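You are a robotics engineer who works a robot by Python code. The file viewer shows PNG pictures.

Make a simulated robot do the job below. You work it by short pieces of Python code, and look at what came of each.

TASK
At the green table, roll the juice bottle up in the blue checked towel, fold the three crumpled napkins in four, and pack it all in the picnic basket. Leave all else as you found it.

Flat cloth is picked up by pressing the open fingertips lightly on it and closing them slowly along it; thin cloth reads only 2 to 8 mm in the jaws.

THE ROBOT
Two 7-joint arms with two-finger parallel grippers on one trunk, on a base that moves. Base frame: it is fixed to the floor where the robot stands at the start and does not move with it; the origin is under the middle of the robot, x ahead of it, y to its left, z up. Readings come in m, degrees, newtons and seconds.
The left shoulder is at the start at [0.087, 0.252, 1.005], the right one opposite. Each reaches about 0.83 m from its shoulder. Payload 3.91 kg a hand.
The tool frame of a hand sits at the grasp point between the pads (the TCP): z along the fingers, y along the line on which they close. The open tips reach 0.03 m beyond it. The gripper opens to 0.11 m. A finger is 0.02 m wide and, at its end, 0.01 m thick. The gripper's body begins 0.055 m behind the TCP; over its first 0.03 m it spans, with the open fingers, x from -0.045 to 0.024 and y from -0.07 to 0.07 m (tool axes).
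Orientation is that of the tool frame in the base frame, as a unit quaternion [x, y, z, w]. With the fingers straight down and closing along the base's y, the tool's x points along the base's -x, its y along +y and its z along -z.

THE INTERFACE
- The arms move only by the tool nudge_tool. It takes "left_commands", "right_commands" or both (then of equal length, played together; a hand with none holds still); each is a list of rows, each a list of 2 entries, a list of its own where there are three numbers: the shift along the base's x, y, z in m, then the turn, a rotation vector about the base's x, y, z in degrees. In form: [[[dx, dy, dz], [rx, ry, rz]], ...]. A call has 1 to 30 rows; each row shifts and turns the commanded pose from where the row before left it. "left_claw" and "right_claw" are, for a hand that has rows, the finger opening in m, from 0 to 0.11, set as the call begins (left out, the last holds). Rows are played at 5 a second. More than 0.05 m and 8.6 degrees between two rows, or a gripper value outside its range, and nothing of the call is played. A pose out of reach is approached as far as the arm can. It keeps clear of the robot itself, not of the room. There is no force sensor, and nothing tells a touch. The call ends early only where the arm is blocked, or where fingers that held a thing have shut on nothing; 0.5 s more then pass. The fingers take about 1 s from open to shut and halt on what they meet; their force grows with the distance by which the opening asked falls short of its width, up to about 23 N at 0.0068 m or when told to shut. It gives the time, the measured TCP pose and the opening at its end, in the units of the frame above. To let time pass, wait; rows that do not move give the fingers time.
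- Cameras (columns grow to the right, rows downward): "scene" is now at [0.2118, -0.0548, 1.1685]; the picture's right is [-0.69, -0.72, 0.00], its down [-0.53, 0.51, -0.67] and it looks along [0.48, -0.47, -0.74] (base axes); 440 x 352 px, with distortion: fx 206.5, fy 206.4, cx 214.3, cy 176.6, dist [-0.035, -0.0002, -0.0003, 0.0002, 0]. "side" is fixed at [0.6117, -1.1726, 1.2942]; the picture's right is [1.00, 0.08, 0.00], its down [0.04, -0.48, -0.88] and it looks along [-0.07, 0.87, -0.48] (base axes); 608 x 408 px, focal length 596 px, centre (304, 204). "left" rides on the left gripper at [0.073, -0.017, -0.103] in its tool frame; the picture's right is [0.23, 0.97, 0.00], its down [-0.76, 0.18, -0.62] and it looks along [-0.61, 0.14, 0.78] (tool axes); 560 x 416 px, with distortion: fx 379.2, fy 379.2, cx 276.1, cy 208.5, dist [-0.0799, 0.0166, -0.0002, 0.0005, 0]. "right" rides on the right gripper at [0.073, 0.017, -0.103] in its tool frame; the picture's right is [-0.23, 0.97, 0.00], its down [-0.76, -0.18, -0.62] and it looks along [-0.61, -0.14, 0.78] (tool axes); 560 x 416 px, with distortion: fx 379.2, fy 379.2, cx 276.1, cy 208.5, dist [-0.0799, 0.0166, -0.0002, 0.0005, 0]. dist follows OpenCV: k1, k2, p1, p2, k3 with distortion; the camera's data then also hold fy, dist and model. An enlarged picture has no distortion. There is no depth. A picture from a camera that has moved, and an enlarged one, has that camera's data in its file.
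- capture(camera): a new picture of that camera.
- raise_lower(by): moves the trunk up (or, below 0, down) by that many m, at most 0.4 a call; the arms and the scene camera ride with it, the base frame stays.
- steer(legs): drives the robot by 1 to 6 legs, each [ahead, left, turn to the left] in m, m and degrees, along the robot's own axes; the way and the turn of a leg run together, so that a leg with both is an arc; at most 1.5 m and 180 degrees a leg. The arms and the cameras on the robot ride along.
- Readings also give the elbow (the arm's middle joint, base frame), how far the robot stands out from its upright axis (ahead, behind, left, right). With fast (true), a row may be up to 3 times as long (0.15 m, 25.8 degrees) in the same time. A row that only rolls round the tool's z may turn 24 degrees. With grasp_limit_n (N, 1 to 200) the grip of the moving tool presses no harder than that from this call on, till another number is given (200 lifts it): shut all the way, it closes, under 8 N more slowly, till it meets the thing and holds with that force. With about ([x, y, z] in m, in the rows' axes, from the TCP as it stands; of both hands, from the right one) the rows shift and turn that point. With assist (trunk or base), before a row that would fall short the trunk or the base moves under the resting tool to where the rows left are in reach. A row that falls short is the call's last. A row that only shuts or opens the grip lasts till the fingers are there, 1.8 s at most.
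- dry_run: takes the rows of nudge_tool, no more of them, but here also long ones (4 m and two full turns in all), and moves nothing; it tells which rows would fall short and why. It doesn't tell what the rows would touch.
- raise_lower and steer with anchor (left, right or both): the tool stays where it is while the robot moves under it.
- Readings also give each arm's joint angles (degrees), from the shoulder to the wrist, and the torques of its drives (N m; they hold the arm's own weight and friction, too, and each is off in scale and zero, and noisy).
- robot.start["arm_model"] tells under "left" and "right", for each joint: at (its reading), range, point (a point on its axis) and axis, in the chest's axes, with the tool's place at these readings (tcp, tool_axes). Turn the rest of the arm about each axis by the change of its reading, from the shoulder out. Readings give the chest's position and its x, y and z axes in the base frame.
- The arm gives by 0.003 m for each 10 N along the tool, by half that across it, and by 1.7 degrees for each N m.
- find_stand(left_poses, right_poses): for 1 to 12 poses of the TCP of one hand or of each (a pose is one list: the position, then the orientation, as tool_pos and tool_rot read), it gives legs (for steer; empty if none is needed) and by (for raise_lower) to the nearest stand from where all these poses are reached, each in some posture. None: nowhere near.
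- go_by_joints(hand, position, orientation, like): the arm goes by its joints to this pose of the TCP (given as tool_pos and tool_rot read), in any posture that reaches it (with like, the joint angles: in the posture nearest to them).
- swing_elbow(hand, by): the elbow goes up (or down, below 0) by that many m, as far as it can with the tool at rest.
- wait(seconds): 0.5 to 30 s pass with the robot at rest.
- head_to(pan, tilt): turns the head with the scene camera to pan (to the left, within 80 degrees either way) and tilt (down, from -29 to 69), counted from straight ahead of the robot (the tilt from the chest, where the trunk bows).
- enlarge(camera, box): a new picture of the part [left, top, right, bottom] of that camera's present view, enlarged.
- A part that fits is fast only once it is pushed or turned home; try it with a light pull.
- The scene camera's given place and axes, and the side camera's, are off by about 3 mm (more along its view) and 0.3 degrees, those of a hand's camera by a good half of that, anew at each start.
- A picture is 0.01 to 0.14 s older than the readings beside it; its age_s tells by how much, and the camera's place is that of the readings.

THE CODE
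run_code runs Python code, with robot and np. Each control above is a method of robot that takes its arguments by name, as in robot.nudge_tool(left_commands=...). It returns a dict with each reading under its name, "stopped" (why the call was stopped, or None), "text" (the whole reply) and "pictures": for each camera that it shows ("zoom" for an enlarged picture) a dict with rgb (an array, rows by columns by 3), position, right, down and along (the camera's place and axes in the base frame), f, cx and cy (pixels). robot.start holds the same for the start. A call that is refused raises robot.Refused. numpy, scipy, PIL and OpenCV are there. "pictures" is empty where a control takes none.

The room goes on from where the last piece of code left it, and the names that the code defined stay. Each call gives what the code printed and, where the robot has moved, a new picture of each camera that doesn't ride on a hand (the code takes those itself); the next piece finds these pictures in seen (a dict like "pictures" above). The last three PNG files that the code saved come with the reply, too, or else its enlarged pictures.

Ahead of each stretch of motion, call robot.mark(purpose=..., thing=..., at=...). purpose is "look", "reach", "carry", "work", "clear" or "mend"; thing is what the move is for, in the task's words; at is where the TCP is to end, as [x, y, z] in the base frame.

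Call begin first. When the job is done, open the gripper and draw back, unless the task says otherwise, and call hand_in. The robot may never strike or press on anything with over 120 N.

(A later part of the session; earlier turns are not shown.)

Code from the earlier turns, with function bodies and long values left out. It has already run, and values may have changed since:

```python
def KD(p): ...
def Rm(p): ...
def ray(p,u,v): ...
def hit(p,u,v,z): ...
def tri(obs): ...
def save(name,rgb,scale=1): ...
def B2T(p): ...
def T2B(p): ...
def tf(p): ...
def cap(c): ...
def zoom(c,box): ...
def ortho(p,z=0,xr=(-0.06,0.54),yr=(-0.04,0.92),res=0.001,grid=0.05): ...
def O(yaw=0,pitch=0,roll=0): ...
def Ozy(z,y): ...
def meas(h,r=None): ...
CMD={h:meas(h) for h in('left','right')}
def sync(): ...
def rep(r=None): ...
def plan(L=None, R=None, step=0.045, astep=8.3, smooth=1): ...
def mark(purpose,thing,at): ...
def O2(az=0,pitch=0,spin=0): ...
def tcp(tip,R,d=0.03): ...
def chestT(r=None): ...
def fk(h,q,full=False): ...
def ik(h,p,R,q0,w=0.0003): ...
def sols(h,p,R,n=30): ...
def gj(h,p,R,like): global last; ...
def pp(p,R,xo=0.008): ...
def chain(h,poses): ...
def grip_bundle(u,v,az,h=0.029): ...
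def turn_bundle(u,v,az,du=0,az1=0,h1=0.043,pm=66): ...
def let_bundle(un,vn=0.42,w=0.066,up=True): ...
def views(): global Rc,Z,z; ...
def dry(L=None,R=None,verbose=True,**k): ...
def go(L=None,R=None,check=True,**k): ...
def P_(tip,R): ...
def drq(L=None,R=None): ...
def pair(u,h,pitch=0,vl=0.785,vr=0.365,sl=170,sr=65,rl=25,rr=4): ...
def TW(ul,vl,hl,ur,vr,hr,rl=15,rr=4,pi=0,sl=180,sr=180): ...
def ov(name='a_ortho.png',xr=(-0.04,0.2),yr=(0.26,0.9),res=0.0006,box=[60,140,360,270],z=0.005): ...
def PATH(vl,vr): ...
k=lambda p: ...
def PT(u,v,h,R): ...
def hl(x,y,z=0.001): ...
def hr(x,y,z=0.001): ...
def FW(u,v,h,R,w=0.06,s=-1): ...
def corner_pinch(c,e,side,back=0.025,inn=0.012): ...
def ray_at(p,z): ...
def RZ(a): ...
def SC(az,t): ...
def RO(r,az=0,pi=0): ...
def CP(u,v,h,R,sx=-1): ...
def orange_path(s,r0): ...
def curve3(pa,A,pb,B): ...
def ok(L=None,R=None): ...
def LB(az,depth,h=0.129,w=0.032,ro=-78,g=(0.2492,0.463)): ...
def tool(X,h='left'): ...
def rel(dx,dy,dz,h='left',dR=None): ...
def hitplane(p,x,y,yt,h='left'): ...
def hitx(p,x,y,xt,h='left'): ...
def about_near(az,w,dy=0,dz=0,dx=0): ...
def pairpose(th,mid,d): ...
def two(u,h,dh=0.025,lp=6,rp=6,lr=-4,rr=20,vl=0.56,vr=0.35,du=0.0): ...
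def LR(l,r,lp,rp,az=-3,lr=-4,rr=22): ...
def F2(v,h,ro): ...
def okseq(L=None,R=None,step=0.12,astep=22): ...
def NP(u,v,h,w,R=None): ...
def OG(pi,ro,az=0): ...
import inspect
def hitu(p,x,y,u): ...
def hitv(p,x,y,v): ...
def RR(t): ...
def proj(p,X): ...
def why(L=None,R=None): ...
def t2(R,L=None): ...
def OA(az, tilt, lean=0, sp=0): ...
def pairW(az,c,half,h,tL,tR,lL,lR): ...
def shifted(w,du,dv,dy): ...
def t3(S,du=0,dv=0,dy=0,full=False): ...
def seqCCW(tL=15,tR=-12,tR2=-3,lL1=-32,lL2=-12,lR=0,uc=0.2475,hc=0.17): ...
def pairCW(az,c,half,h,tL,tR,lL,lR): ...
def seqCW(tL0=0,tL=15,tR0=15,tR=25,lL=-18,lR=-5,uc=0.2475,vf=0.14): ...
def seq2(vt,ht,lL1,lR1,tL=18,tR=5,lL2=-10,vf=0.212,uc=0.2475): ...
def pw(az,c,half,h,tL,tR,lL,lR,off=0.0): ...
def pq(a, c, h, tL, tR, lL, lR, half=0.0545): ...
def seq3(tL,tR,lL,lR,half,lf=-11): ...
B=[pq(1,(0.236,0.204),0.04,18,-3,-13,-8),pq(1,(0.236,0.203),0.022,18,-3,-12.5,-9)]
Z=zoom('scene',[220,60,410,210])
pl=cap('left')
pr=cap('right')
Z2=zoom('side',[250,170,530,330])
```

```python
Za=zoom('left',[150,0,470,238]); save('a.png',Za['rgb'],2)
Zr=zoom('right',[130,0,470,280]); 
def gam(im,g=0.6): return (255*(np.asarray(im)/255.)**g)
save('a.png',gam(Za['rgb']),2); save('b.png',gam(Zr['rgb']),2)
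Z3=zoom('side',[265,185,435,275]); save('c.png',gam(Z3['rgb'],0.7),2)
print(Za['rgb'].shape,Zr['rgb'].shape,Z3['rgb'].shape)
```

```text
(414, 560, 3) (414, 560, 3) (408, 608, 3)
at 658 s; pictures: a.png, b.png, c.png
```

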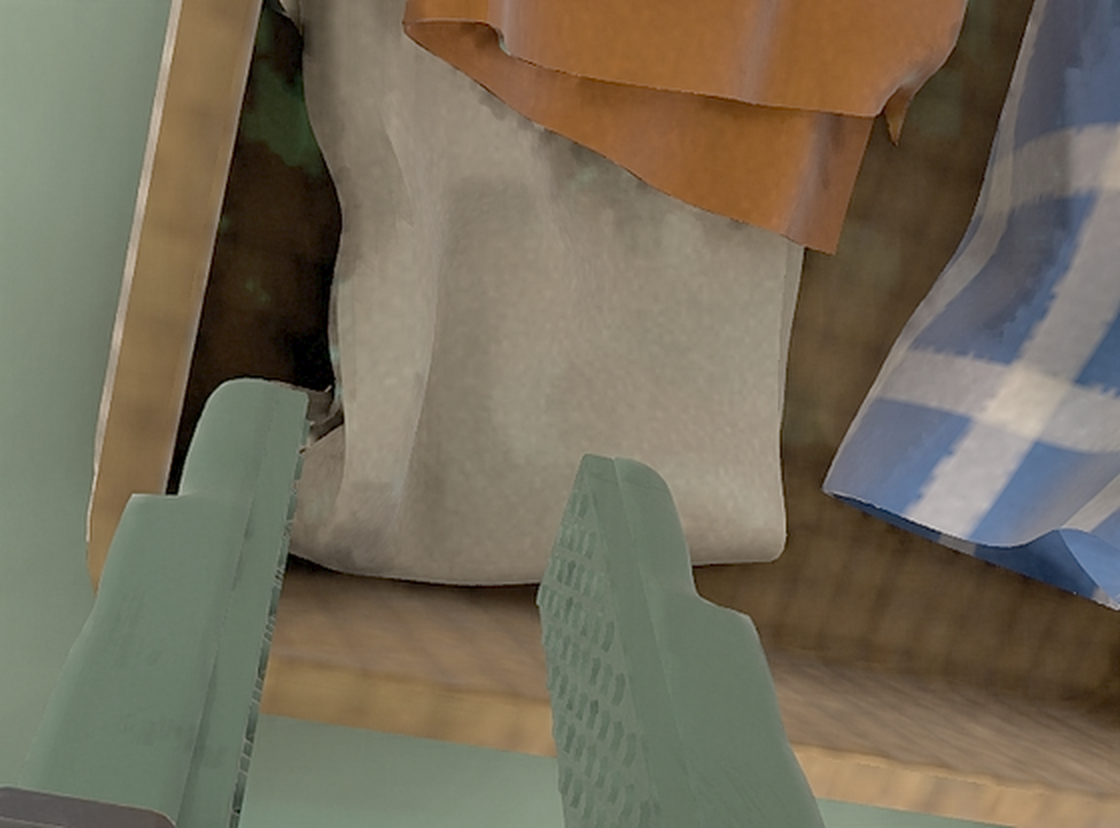

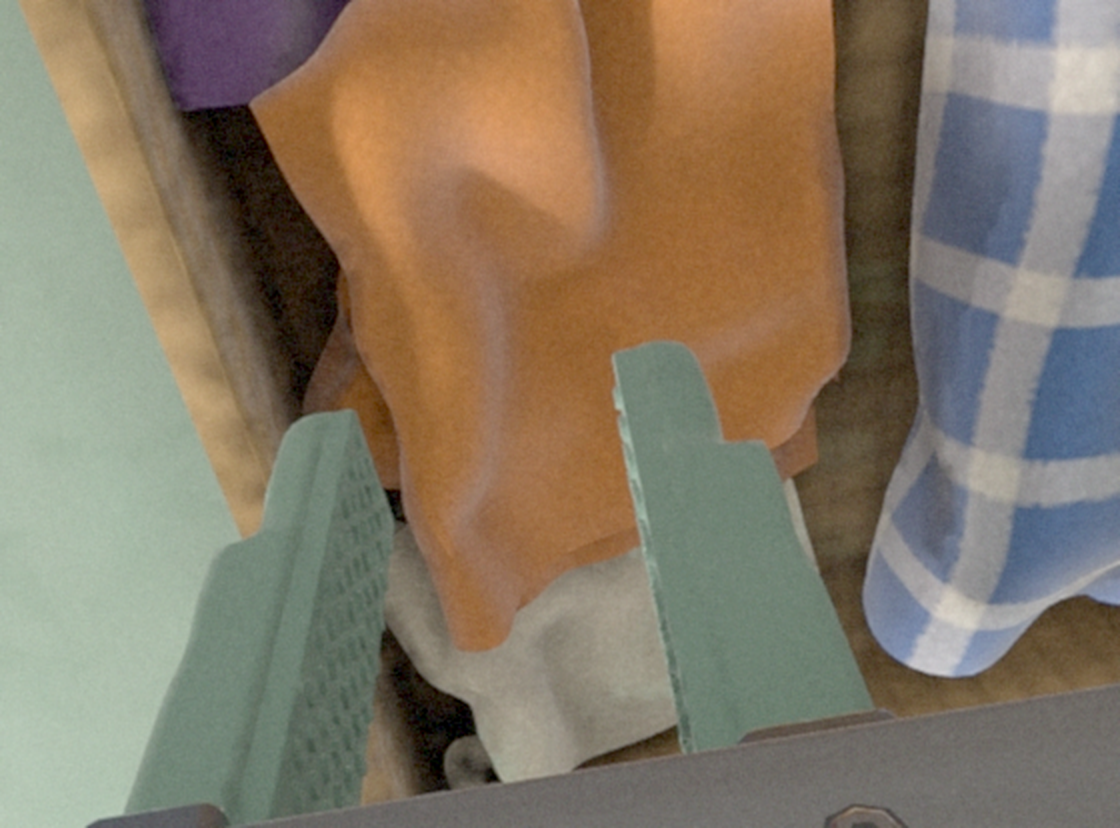

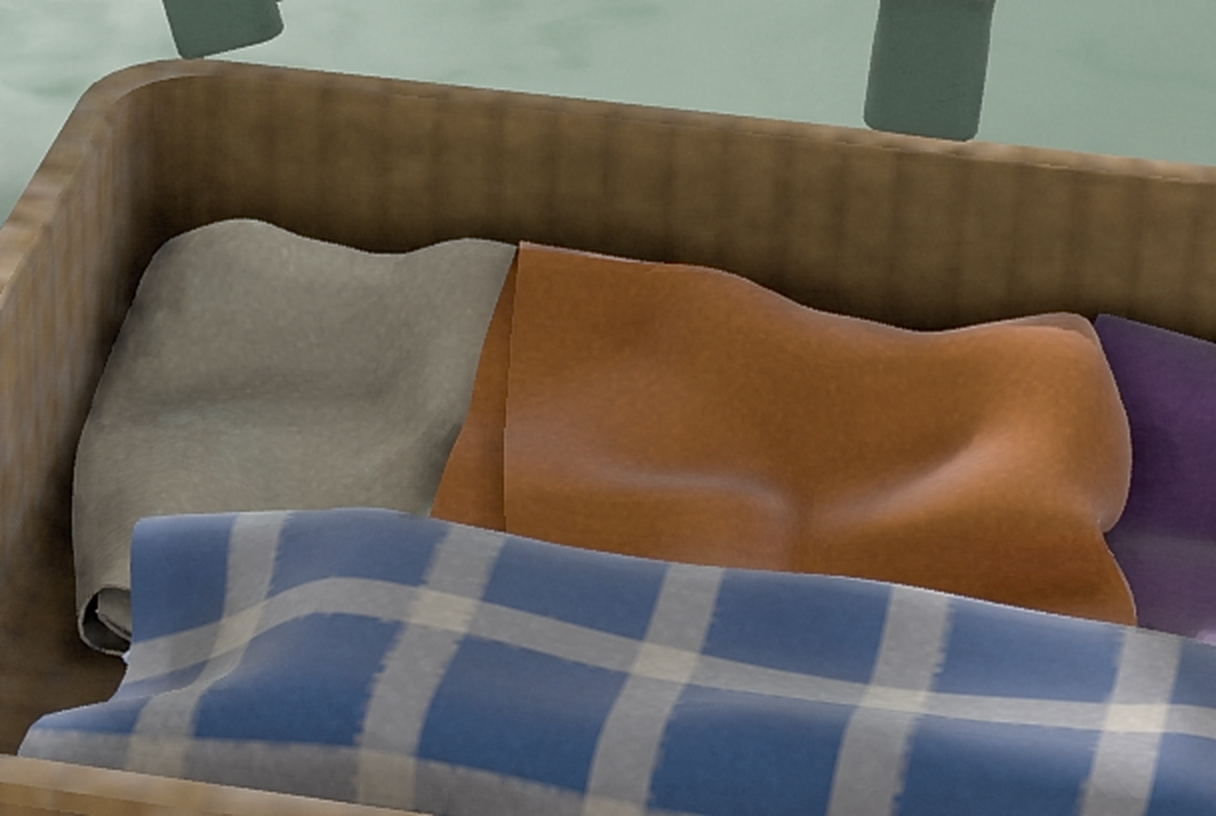

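```python
T=lambda *a: (lambda r:(np.round(r[0],3),np.round(r[1].max(),4)))(tri([(p,x/2,y/2) for p,x,y in a]))
print('orange top fold corner',T((Z3,521,243),(Zr,470,648),(Za,405,25)))
print('orange spine/fold corner',T((Z3,1085,320),(Zr,252,102)))
print('beige spine bottom corner',T((Z3,85,600),(Za,782,553)))
print('orange 2nd corner',T((Za,835,252),(Zr,816,462)))
print('orange top free corner',T((Za,895,143),(Zr,838,378)))
print('purple near spine corner',T((Z3,1098,316),(Zr,182,108)))
print('beige ridge',T((Z3,245,220),(Za,370,480)))
for nm,(x,y,z) in dict(oR=(835,100,0.015),oR2=(848,330,0.02),roll=(915,250,0.035),oBot=(310,400,0.02),hump=(600,220,0.04)).items(): print(nm,np.round(hit(Zr,x/2,y/2,z),3))
for nm,(x,y,z) in dict(bR=(795,300,0.02),bL=(335,300,0.045),bL2=(295,520,0.03),bS=(480,583,0.02),roll=(825,488,0.03)).items(): print(nm,np.round(hit(Za,x/2,y/2,z),3))
```

```text
orange top fold corner (array([0.214, 0.227, 0.055]), np.float64(0.0023))
orange spine/fold corner (array([0.33 , 0.236, 0.046]), np.float64(0.0001))
beige spine bottom corner (array([0.15 , 0.125, 0.026]), np.float64(0.0005))
orange 2nd corner (array([0.206, 0.127, 0.01 ]), np.float64(0.0018))
orange top free corner (array([0.228, 0.12 , 0.008]), np.float64(0.0018))
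purple near spine corner (array([0.331, 0.247, 0.042]), np.float64(0.0008))
beige ridge (array([0.157, 0.219, 0.059]), np.float64(0.0038))
oR [0.296 0.127 0.015]
oR2 [0.248 0.126 0.02 ]
roll [0.271 0.119 0.035]
oBot [0.264 0.245 0.02 ]
hump [0.295 0.182 0.04 ]
bR [0.195 0.136 0.02 ]
bL [0.176 0.226 0.045]
bL2 [0.139 0.222 0.03 ]
bS [0.132 0.182 0.02 ]
roll [0.164 0.123 0.03 ]
at 658 s; pictures: none, as the robot has not moved
```

```python
Rs=O(90,0,0)
Lw=[PT(0.14,0.31,0.14,OA(-10,16,-12,180)),PT(0.11,0.45,0.17,OA(-40,12,-8,180)),PT(0.08,0.60,0.18,OA(-60,10,-4,180))]
Rw=[PT(0.29,0.20,0.115,OA(-12,-3,-5,180)),PT(0.255,0.175,0.105,OA(-55,-1,-2,180)),PT(0.231,0.161,0.075,Rs)]
print(dry(Lw,Rw,verbose=False), okseq(Lw+[None,None],Rw+[PT(0.231,0.161,0.008,Rs),PT(0.231,0.138,0.008,Rs)]))
mark('reach','orange and beige napkins',PT(0.231,0.161,0.012,Rs)[0])
go(Lw,Rw,lc=0.06,rc=0.085)
pr=cap('right'); save('a.png',gam(pr['rgb'],0.75),1.8)
Z=zoom('scene',[235,70,385,200]); save('b.png',gam(Z['rgb'],0.75),2)
Z3=zoom('side',[250,150,530,330]); save('c.png',gam(Z3['rgb'],0.8),1.7)
```

```text
True (7, True)
14 rows
t 661.5 stopped: None
left p [0.0792 0.6061 0.2086] err [ 0.1  0.6 -0.9] aerr 0.4 w 0.0603 z [ 0.03 -0.19 -0.98] y [-0.87 -0.49  0.07]
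   q [151.8, 57.0, -83.7, 111.8, -60.8, 99.9, 1.2] tq [13.42, -2.64, 6.99, -1.89, -0.15, -0.34, 0.14] elb [-0.09  0.87  0.28]
right p [0.2306 0.1614 0.1065] err [-0.4  0.4  1.5] aerr 0.2 w 0.0846 z [-0.  0. -1.] y [-1. -0.  0.]
   q [140.8, 33.8, -94.0, 83.0, 102.1, -95.8, -40.4] tq [19.08, -1.31, 8.09, -2.68, 0.12, -0.2, 0.02] elb [ 0.01 -0.05  0.26]
at 661 s; pictures: scene, side, a.png, b.png, c.png
```

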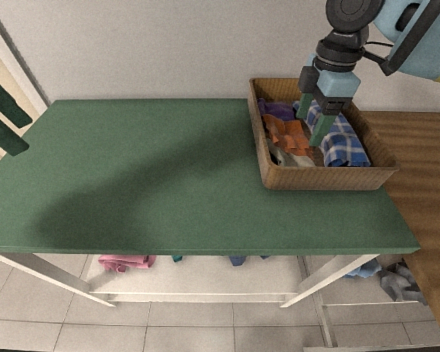

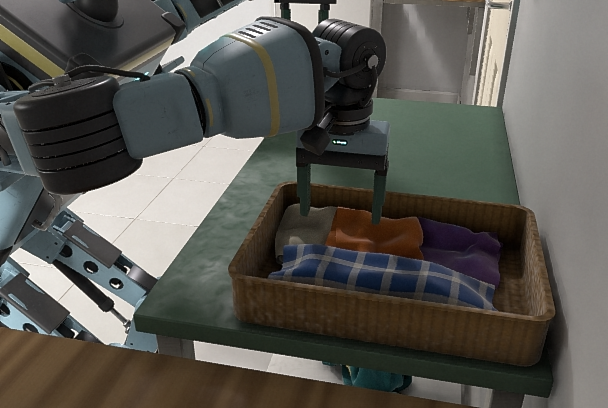

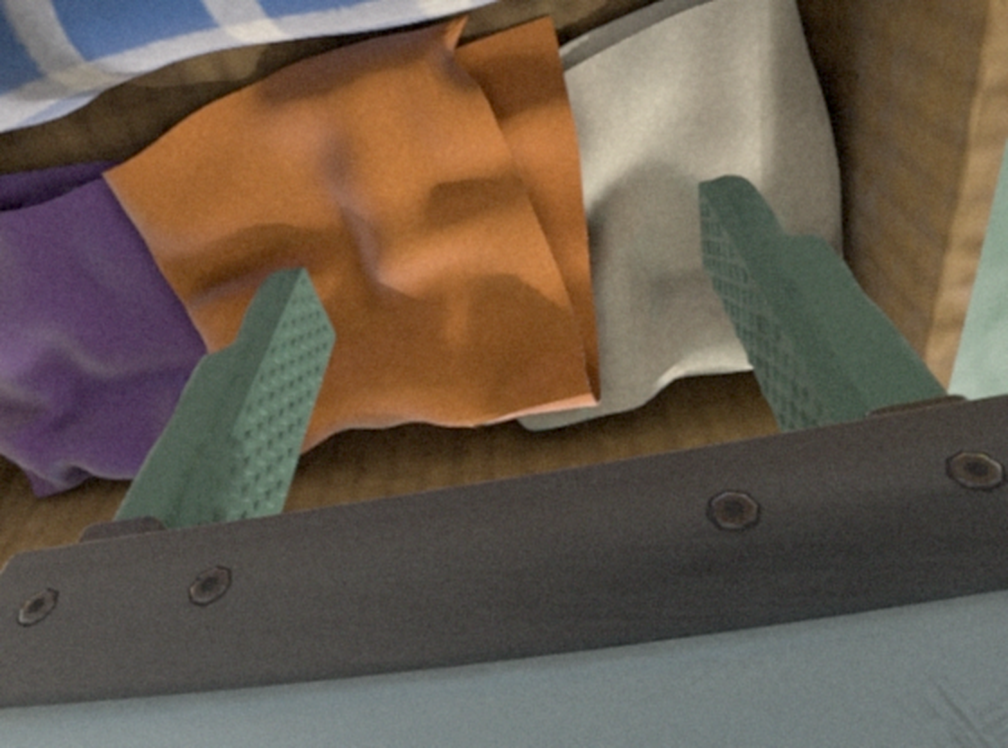

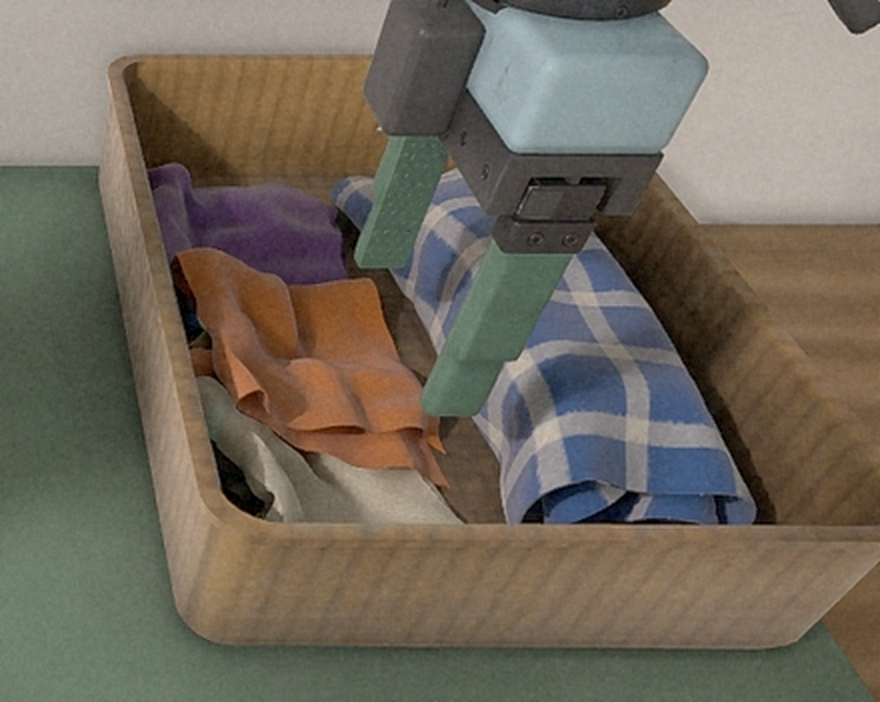

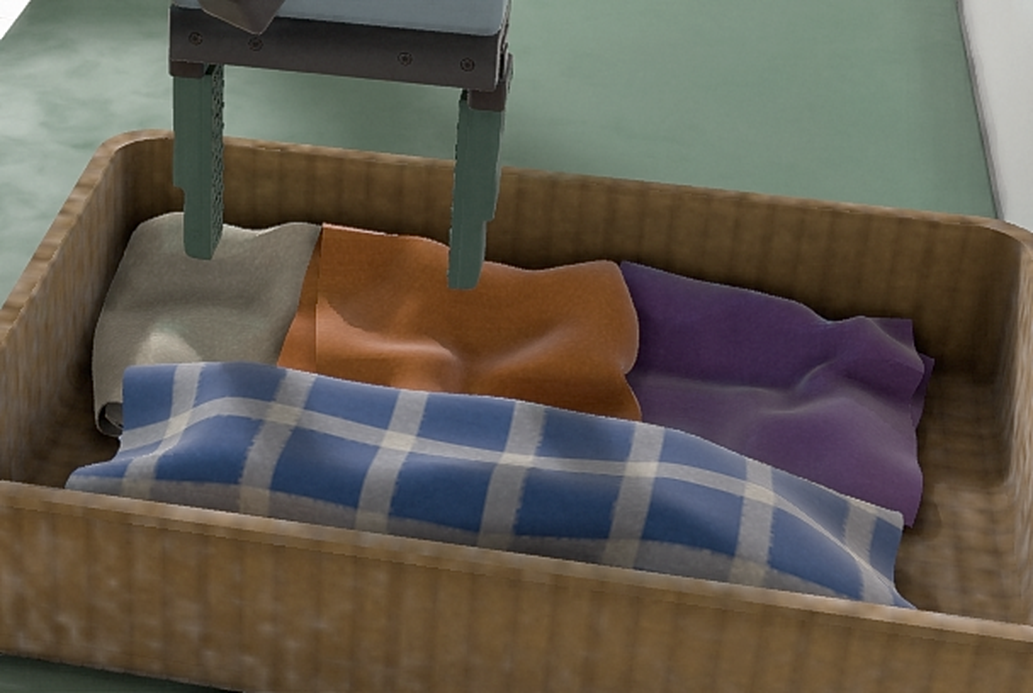

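```python
mark('work','orange and beige napkins',PT(0.231,0.139,0.009,Rs)[0])
go(R=[PT(0.231,0.163,0.03,Rs),PT(0.231,0.163,0.011,Rs)],step=[0.025,0.007])
pr=cap('right'); save('a.png',gam(pr['rgb'],0.75),1.8)
Z=zoom('scene',[235,70,385,200]); save('b.png',gam(Z['rgb'],0.75),2)
```

```text
5 rows
t 662.8 stopped: None
left p [0.0793 0.6058 0.2086] err [ 0.1  0.3 -0.9] aerr 0.2 w 0.0603 z [ 0.03 -0.19 -0.98] y [-0.86 -0.5   0.07]
   q [151.7, 57.0, -83.8, 111.9, -60.9, 99.8, 1.4] tq [13.52, -2.54, 7.57, -2.0, -0.13, -0.36, 0.17] elb [-0.09  0.87  0.28]
right p [0.2302 0.1633 0.0423] err [-0.8  0.3  1.3] aerr 0.3 w 0.0846 z [-0.  0. -1.] y [-1. -0.  0.]
   q [135.3, 34.7, -96.6, 86.1, 98.2, -89.5, -39.2] tq [18.12, -0.14, 8.41, -1.62, -0.02, -0.03, 0.08] elb [ 0.01 -0.06  0.23]
at 663 s; pictures: scene, side, a.png, b.png
```

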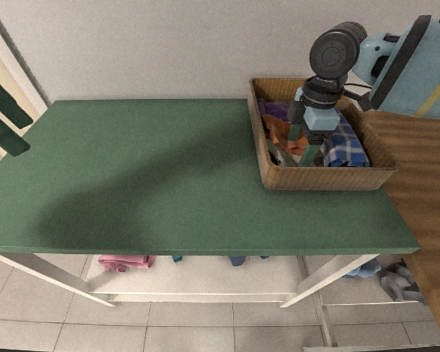

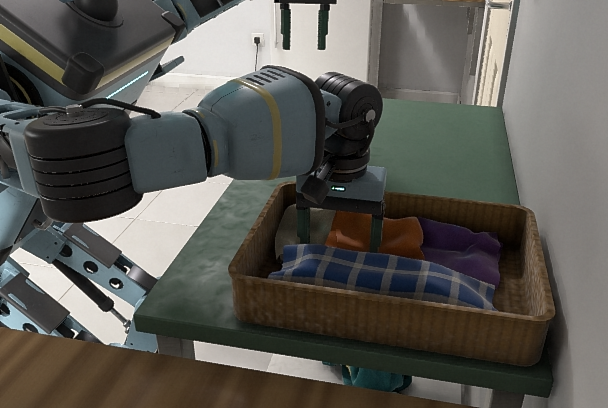

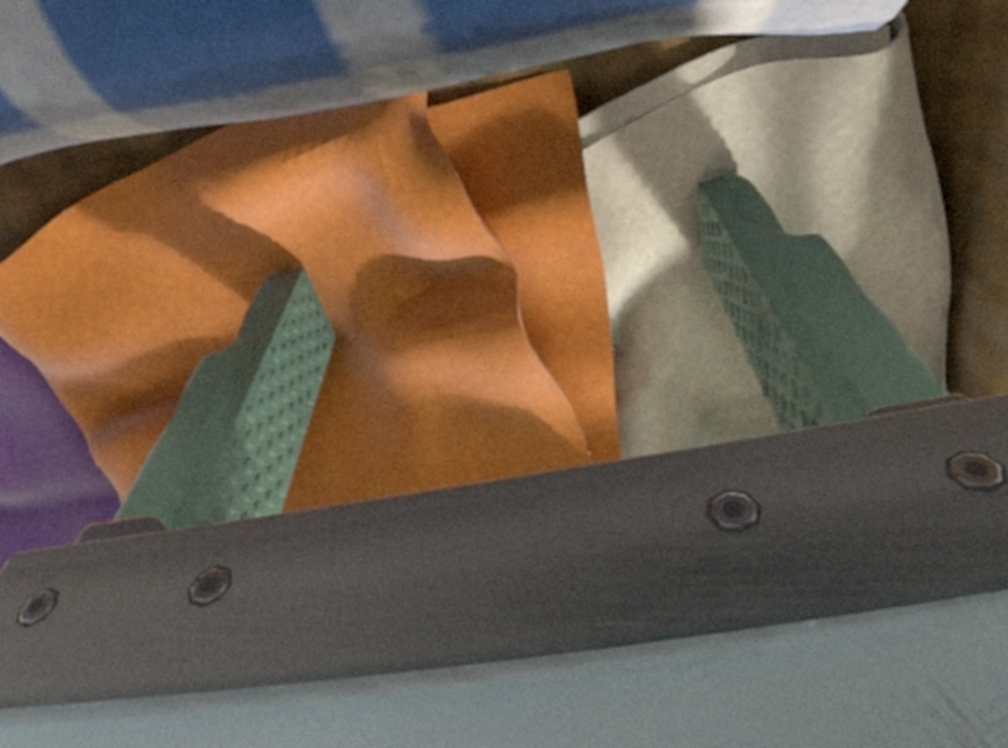

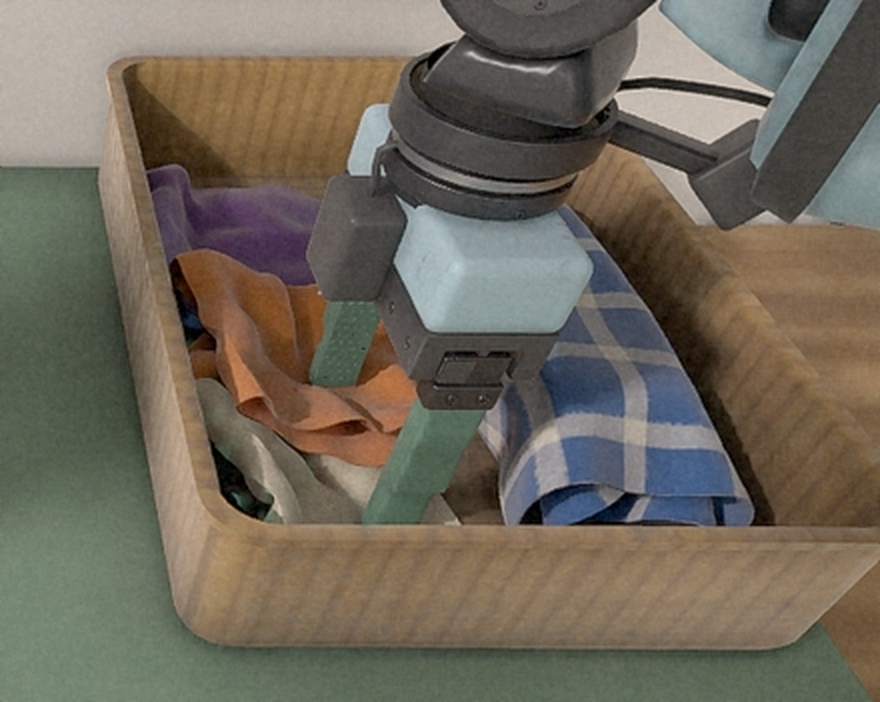

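```python
go(R=[PT(0.231,0.163,0.0075,Rs)],step=0.007)
pr=cap('right'); save('a.png',gam(pr['rgb'],0.75),1.8)
```

```text
1 rows
t 663.2 stopped: None
left p [0.0792 0.6059 0.2087] err [-0.   0.4 -0.8] aerr 0.2 w 0.0603 z [ 0.03 -0.19 -0.98] y [-0.86 -0.5   0.07]
   q [151.7, 57.0, -83.8, 111.9, -60.9, 99.8, 1.4] tq [13.12, -2.34, 6.81, -1.65, -0.16, -0.4, 0.08] elb [-0.09  0.87  0.28]
right p [0.2303 0.1633 0.0412] err [-0.7  0.3  3.7] aerr 0.3 w 0.0846 z [ 0.  0. -1.] y [-1. -0. -0.]
   q [135.1, 34.8, -96.6, 86.2, 98.0, -89.3, -39.1] tq [16.42, -0.18, 7.34, -1.32, 0.03, 0.04, 0.06] elb [ 0.01 -0.06  0.23]
at 663 s; pictures: scene, side, a.png
```

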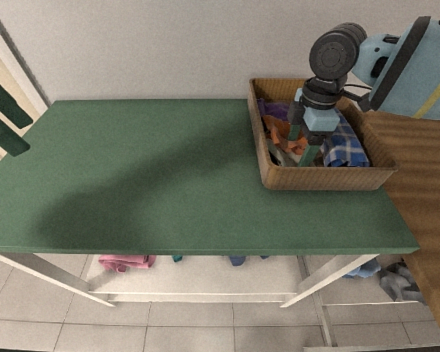

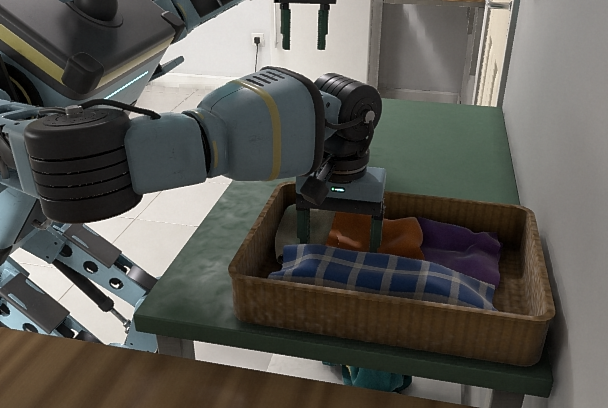

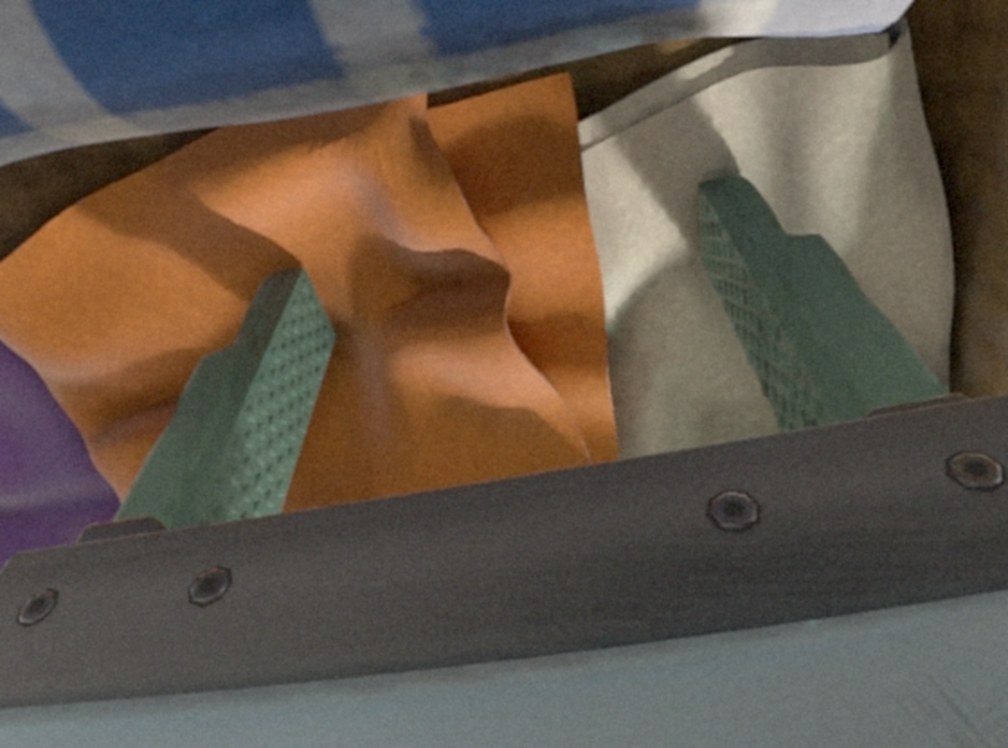

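```python
pr0=pr
go(R=[PT(0.231,0.151,0.0083,Rs)],step=0.004)
pr=cap('right'); save('a.png',gam(pr['rgb'],0.75),1.8)
Z=zoom('scene',[235,70,385,200]); save('b.png',gam(Z['rgb'],0.75),2)
Z3=zoom('side',[250,150,530,330]); save('c.png',gam(Z3['rgb'],0.8),1.7)
```

```text
4 rows
t 664.4 stopped: None
left p [0.0792 0.6059 0.2087] err [-0.   0.4 -0.8] aerr 0.2 w 0.0603 z [ 0.03 -0.19 -0.98] y [-0.86 -0.5   0.07]
   q [151.7, 57.0, -83.8, 111.9, -60.9, 99.8, 1.4] tq [13.29, -2.46, 7.31, -1.51, -0.17, -0.34, 0.17] elb [-0.09  0.87  0.28]
right p [0.2304 0.1519 0.0411] err [-0.6  0.9  2.8] aerr 0.3 w 0.0846 z [ 0.  0. -1.] y [-1. -0. -0.]
   q [135.0, 36.2, -96.4, 86.5, 97.7, -89.5, -40.3] tq [16.6, -0.04, 7.52, -1.36, -0.04, -0.3, 0.02] elb [ 0.01 -0.06  0.23]
at 664 s; pictures: scene, side, a.png, b.png, c.png
```

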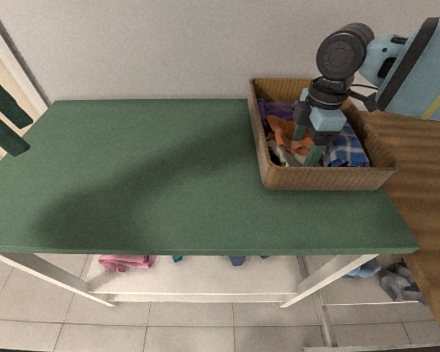

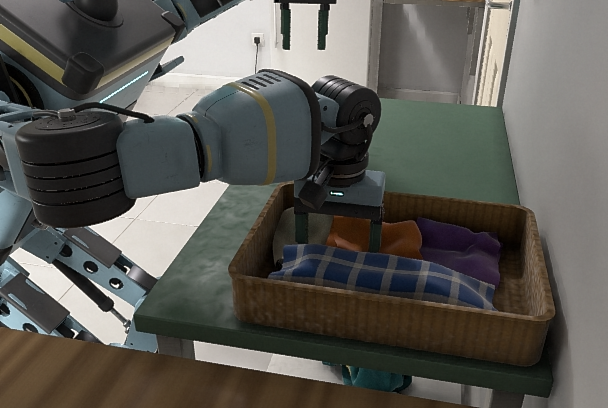

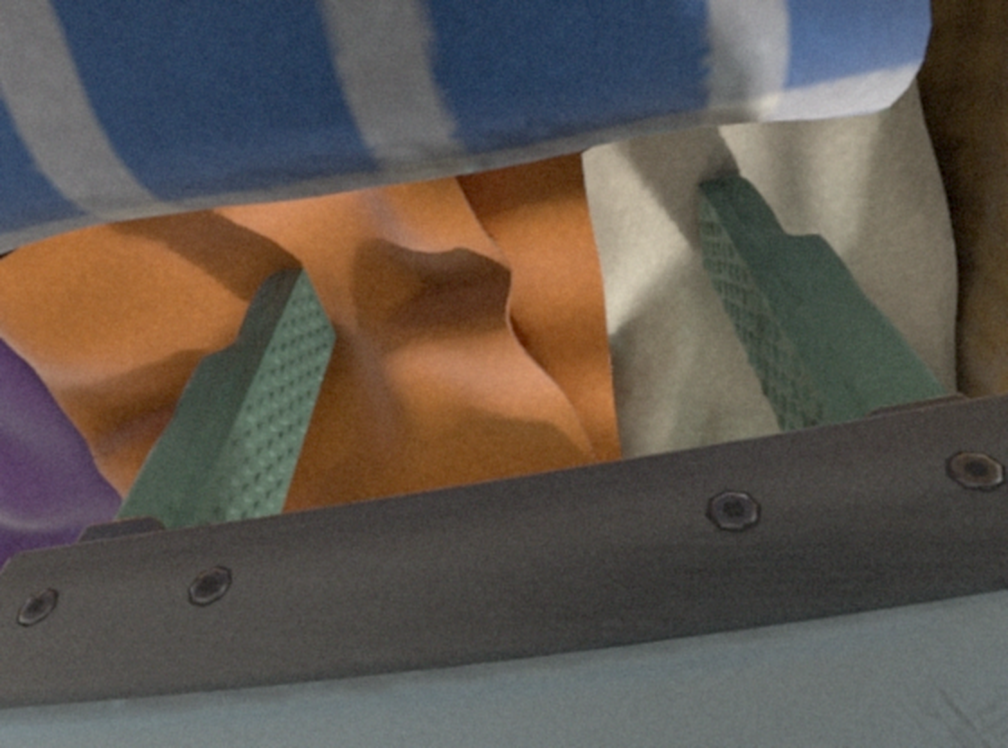

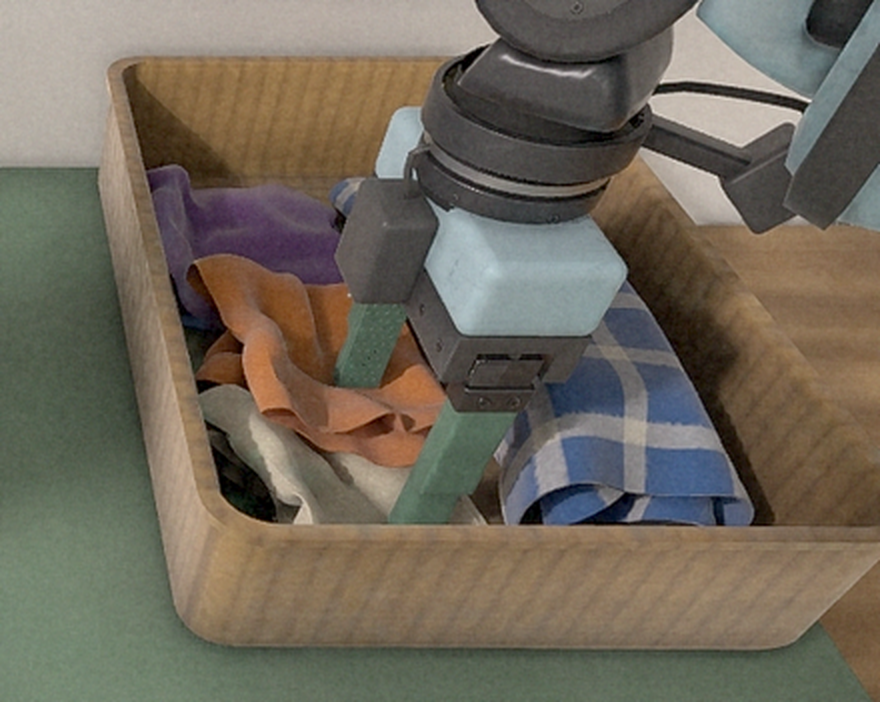

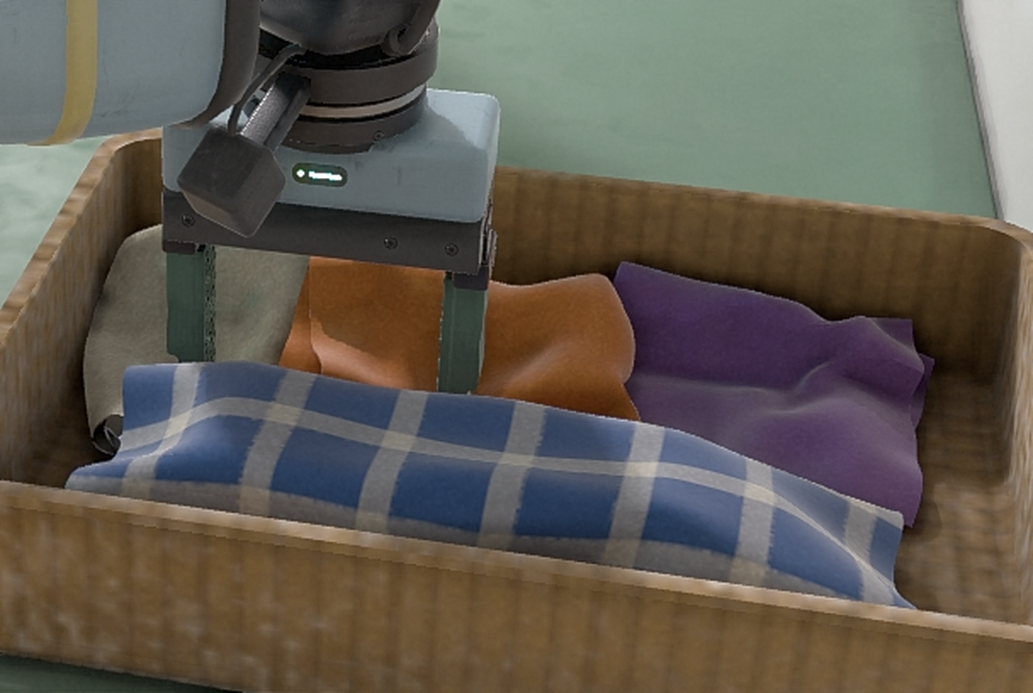

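```python
go(R=[PT(0.231,0.139,0.0083,Rs)],step=0.004,quiet=True)
go(R=[PT(0.231,0.141,0.03,Rs),PT(0.231,0.165,0.085,Rs)],step=[0.011,0.03])
pr=cap('right'); save('a.png',gam(pr['rgb'],0.75),1.8)
Z=zoom('scene',[240,85,350,185]); save('b.png',gam(Z['rgb'],0.7),2)
Z3=zoom('side',[250,150,530,330]); save('c.png',gam(Z3['rgb'],0.8),1.7)
```

```text
5 rows
t 667.0 stopped: None
left p [0.0794 0.6058 0.2087] err [ 0.2  0.2 -0.8] aerr 0.2 w 0.0603 z [ 0.03 -0.19 -0.98] y [-0.86 -0.5   0.07]
   q [151.8, 56.9, -83.7, 111.8, -60.9, 99.9, 1.4] tq [12.42, -2.93, 7.04, -1.96, -0.06, -0.33, 0.21] elb [-0.09  0.87  0.28]
right p [0.2302 0.1653 0.1164] err [-0.8  0.3  1.4] aerr 0.3 w 0.0846 z [-0.  0. -1.] y [-1. -0.  0.]
   q [141.3, 33.0, -93.2, 82.3, 102.6, -97.0, -40.4] tq [18.89, -1.33, 8.39, -2.56, 0.08, -0.12, 0.08] elb [ 0.01 -0.05  0.26]
at 667 s; pictures: scene, side, a.png, b.png, c.png
```

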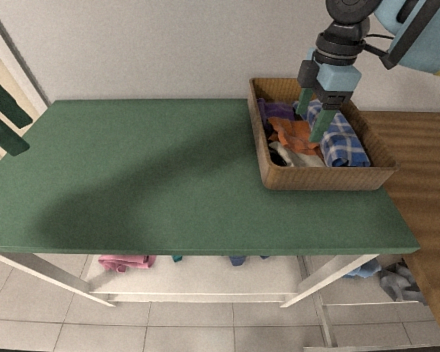

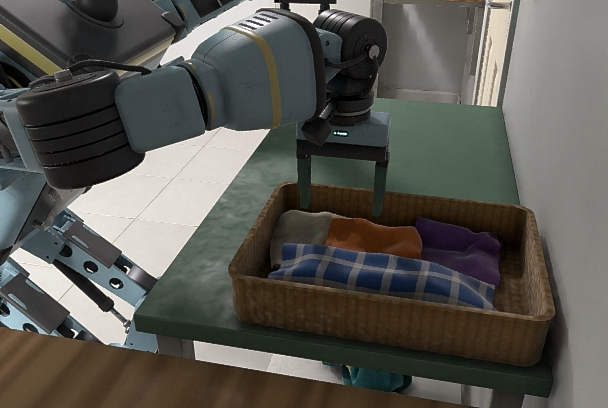

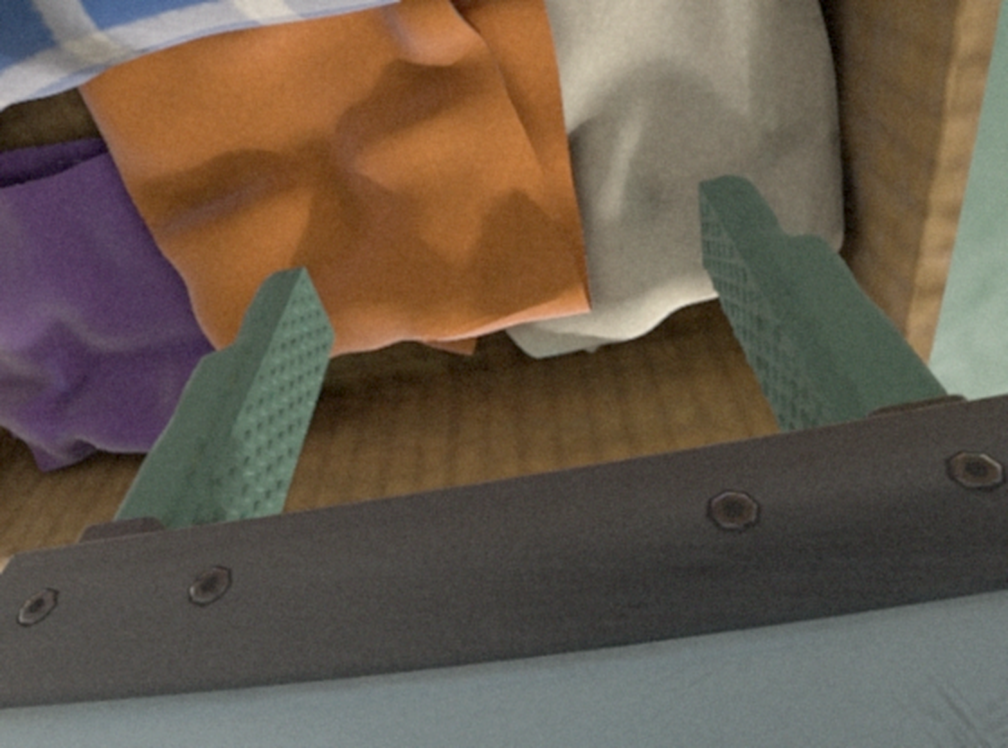

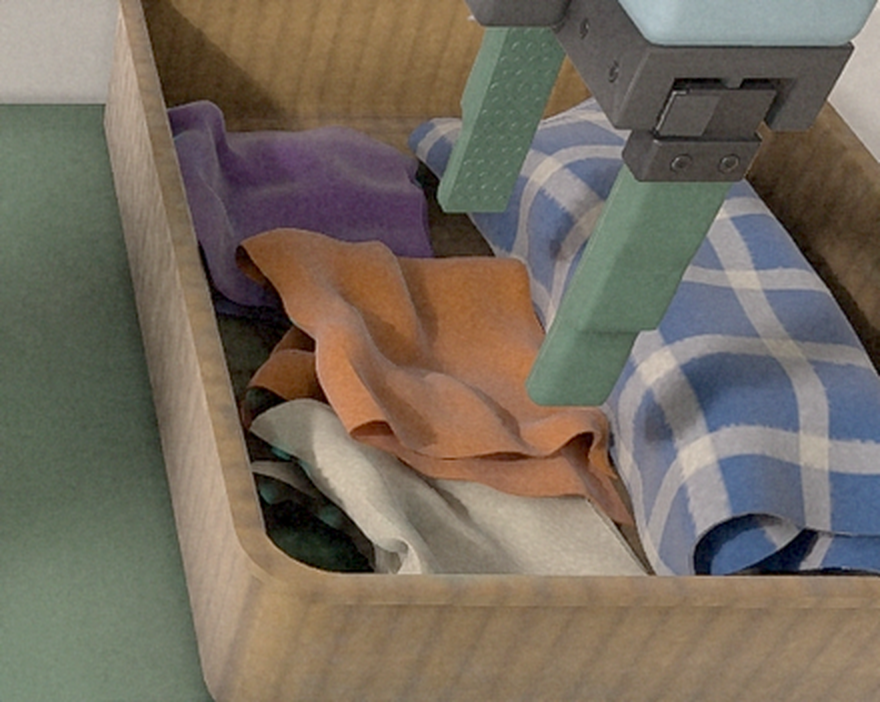

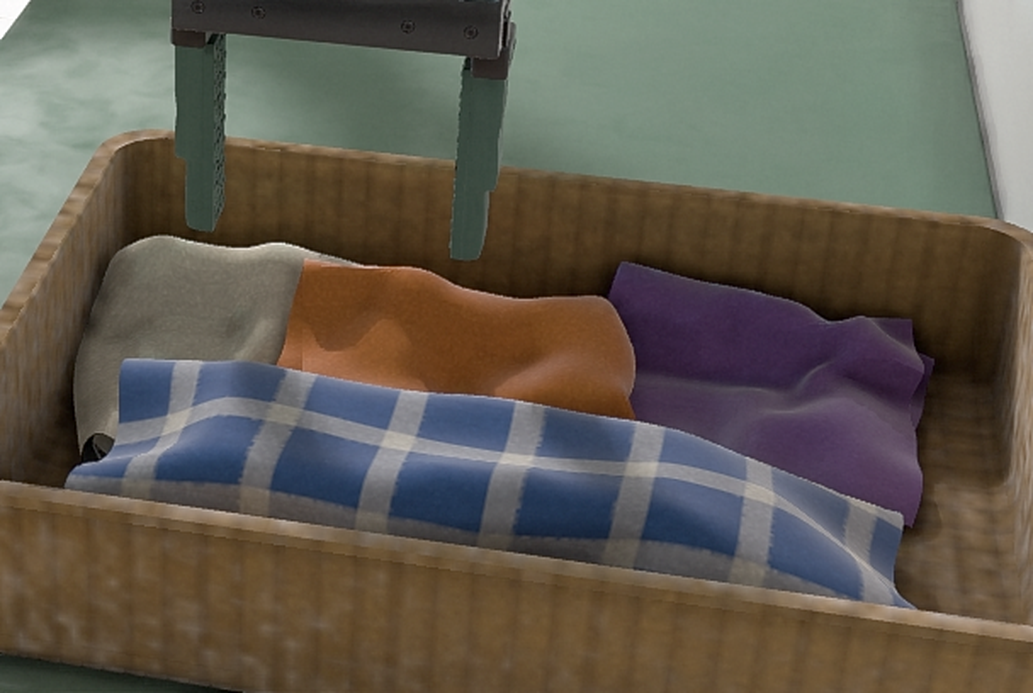

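```python
import types
fs=[k for k,v in globals().items() if isinstance(v,types.FunctionType)]
print(fs)
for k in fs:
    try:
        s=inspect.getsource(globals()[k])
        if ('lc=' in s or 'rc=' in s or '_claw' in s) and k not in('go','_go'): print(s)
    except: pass
T2=lambda *a: (lambda r:(np.round(r[0],3),np.round(r[1].max(),4)))(tri([(p,x/s,y/s) for p,x,y,s in a]))
print('orange top fold corner',T2((Z3,305,262,1.7),(pr,588,312,1.8),(Z,352,432,2)))
print('orange spine corner',T2((Z3,600,297,1.7),(Z,242,243,2)))
print('orange bottom corner',T2((pr,474,353,1.8),(Z,240,425,2)))
print('beige top fold corner',T2((pr,530,358,1.8),(Z,250,430,2)))
print('beige crest',T2((Z3,160,237,1.7),(Z,400,545,2)))
```

```text
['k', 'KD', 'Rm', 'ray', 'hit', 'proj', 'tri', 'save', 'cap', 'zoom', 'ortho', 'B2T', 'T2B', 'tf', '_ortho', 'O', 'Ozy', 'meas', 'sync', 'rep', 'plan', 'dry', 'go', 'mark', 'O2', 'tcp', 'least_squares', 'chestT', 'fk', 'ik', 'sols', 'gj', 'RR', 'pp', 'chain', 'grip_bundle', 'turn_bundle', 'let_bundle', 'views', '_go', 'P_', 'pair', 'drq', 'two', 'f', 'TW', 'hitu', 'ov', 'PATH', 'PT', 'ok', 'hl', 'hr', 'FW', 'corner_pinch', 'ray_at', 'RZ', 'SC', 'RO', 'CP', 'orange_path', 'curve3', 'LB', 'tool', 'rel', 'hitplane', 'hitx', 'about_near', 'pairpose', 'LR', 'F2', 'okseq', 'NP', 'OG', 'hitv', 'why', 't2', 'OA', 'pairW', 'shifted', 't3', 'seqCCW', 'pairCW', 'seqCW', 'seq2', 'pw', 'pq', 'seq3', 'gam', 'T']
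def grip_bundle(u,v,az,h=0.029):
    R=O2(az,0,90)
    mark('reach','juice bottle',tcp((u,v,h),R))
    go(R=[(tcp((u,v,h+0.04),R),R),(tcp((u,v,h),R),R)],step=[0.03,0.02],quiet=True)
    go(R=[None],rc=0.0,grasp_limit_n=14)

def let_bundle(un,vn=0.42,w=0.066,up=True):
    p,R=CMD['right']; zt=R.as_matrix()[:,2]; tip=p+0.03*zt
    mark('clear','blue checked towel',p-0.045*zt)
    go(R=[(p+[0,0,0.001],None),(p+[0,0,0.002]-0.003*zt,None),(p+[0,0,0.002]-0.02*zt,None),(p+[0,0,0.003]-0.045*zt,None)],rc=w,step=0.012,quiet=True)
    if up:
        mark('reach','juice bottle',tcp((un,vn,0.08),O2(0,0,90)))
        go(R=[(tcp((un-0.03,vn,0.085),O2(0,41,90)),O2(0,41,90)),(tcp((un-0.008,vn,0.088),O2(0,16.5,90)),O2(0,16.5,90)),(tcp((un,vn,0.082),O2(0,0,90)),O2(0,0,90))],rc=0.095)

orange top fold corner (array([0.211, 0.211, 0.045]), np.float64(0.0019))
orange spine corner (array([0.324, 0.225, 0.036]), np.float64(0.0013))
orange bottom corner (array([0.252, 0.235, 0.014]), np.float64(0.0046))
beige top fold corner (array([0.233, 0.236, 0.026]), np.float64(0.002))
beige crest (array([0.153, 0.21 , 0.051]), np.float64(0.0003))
at 667 s; pictures: none, as the robot has not moved
```

```python
W=[PT(0.21,0.16,0.15,O(85,0,0)),PT(0.09,0.12,0.21,O(70,5,0))]
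mark('clear','picnic basket',W[-1][0])
go(R=W,step=0.04)
Z=zoom('scene',[235,65,410,205]); save('a.png',gam(Z['rgb'],0.75),2.2)
Z3=zoom('side',[220,160,570,380]); save('b.png',gam(Z3['rgb'],0.8),1.8)
Zc=zoom('scene',[245,90,345,175]); save('c.png',gam(Zc['rgb'],0.65),2.2)
print('basket corners',[np.round(hit(Z3,*( (np.array(q)-[220,160])*0+np.array(q)),0.07),3) for q in []])
ps=cap('side')
for nm,q in dict(nearR=(229,268),farR=(555,320),farL=(527,208),nearL=(283,184)).items(): print(nm,np.round(hit(ps,q[0],q[1],0.07),3))
```

```text
6 rows
t 668.7 stopped: None
left p [0.0797 0.6059 0.2085] err [ 0.5  0.4 -1. ] aerr 0.3 w 0.0603 z [ 0.03 -0.19 -0.98] y [-0.86 -0.5   0.07]
   q [151.9, 56.9, -83.6, 111.7, -60.7, 100.0, 1.5] tq [13.72, -2.9, 6.98, -1.49, -0.18, -0.44, 0.18] elb [-0.09  0.87  0.28]
right p [0.0874 0.1204 0.2414] err [0.  0.4 1.5] aerr 0.3 w 0.0846 z [ 0.09  0.   -1.  ] y [-0.94  0.34 -0.08]
   q [159.7, 49.7, -87.8, 108.3, 116.4, -106.5, -7.3] tq [12.12, -3.99, 6.72, -4.34, 0.06, -0.14, 0.01] elb [-0.08 -0.13  0.32]
basket corners []
nearR [0.119 0.026 0.07 ]
farR [0.482 0.009 0.07 ]
farL [0.479 0.255 0.07 ]
nearL [0.127 0.254 0.07 ]
at 669 s; pictures: scene, side, a.png, b.png, c.png
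```

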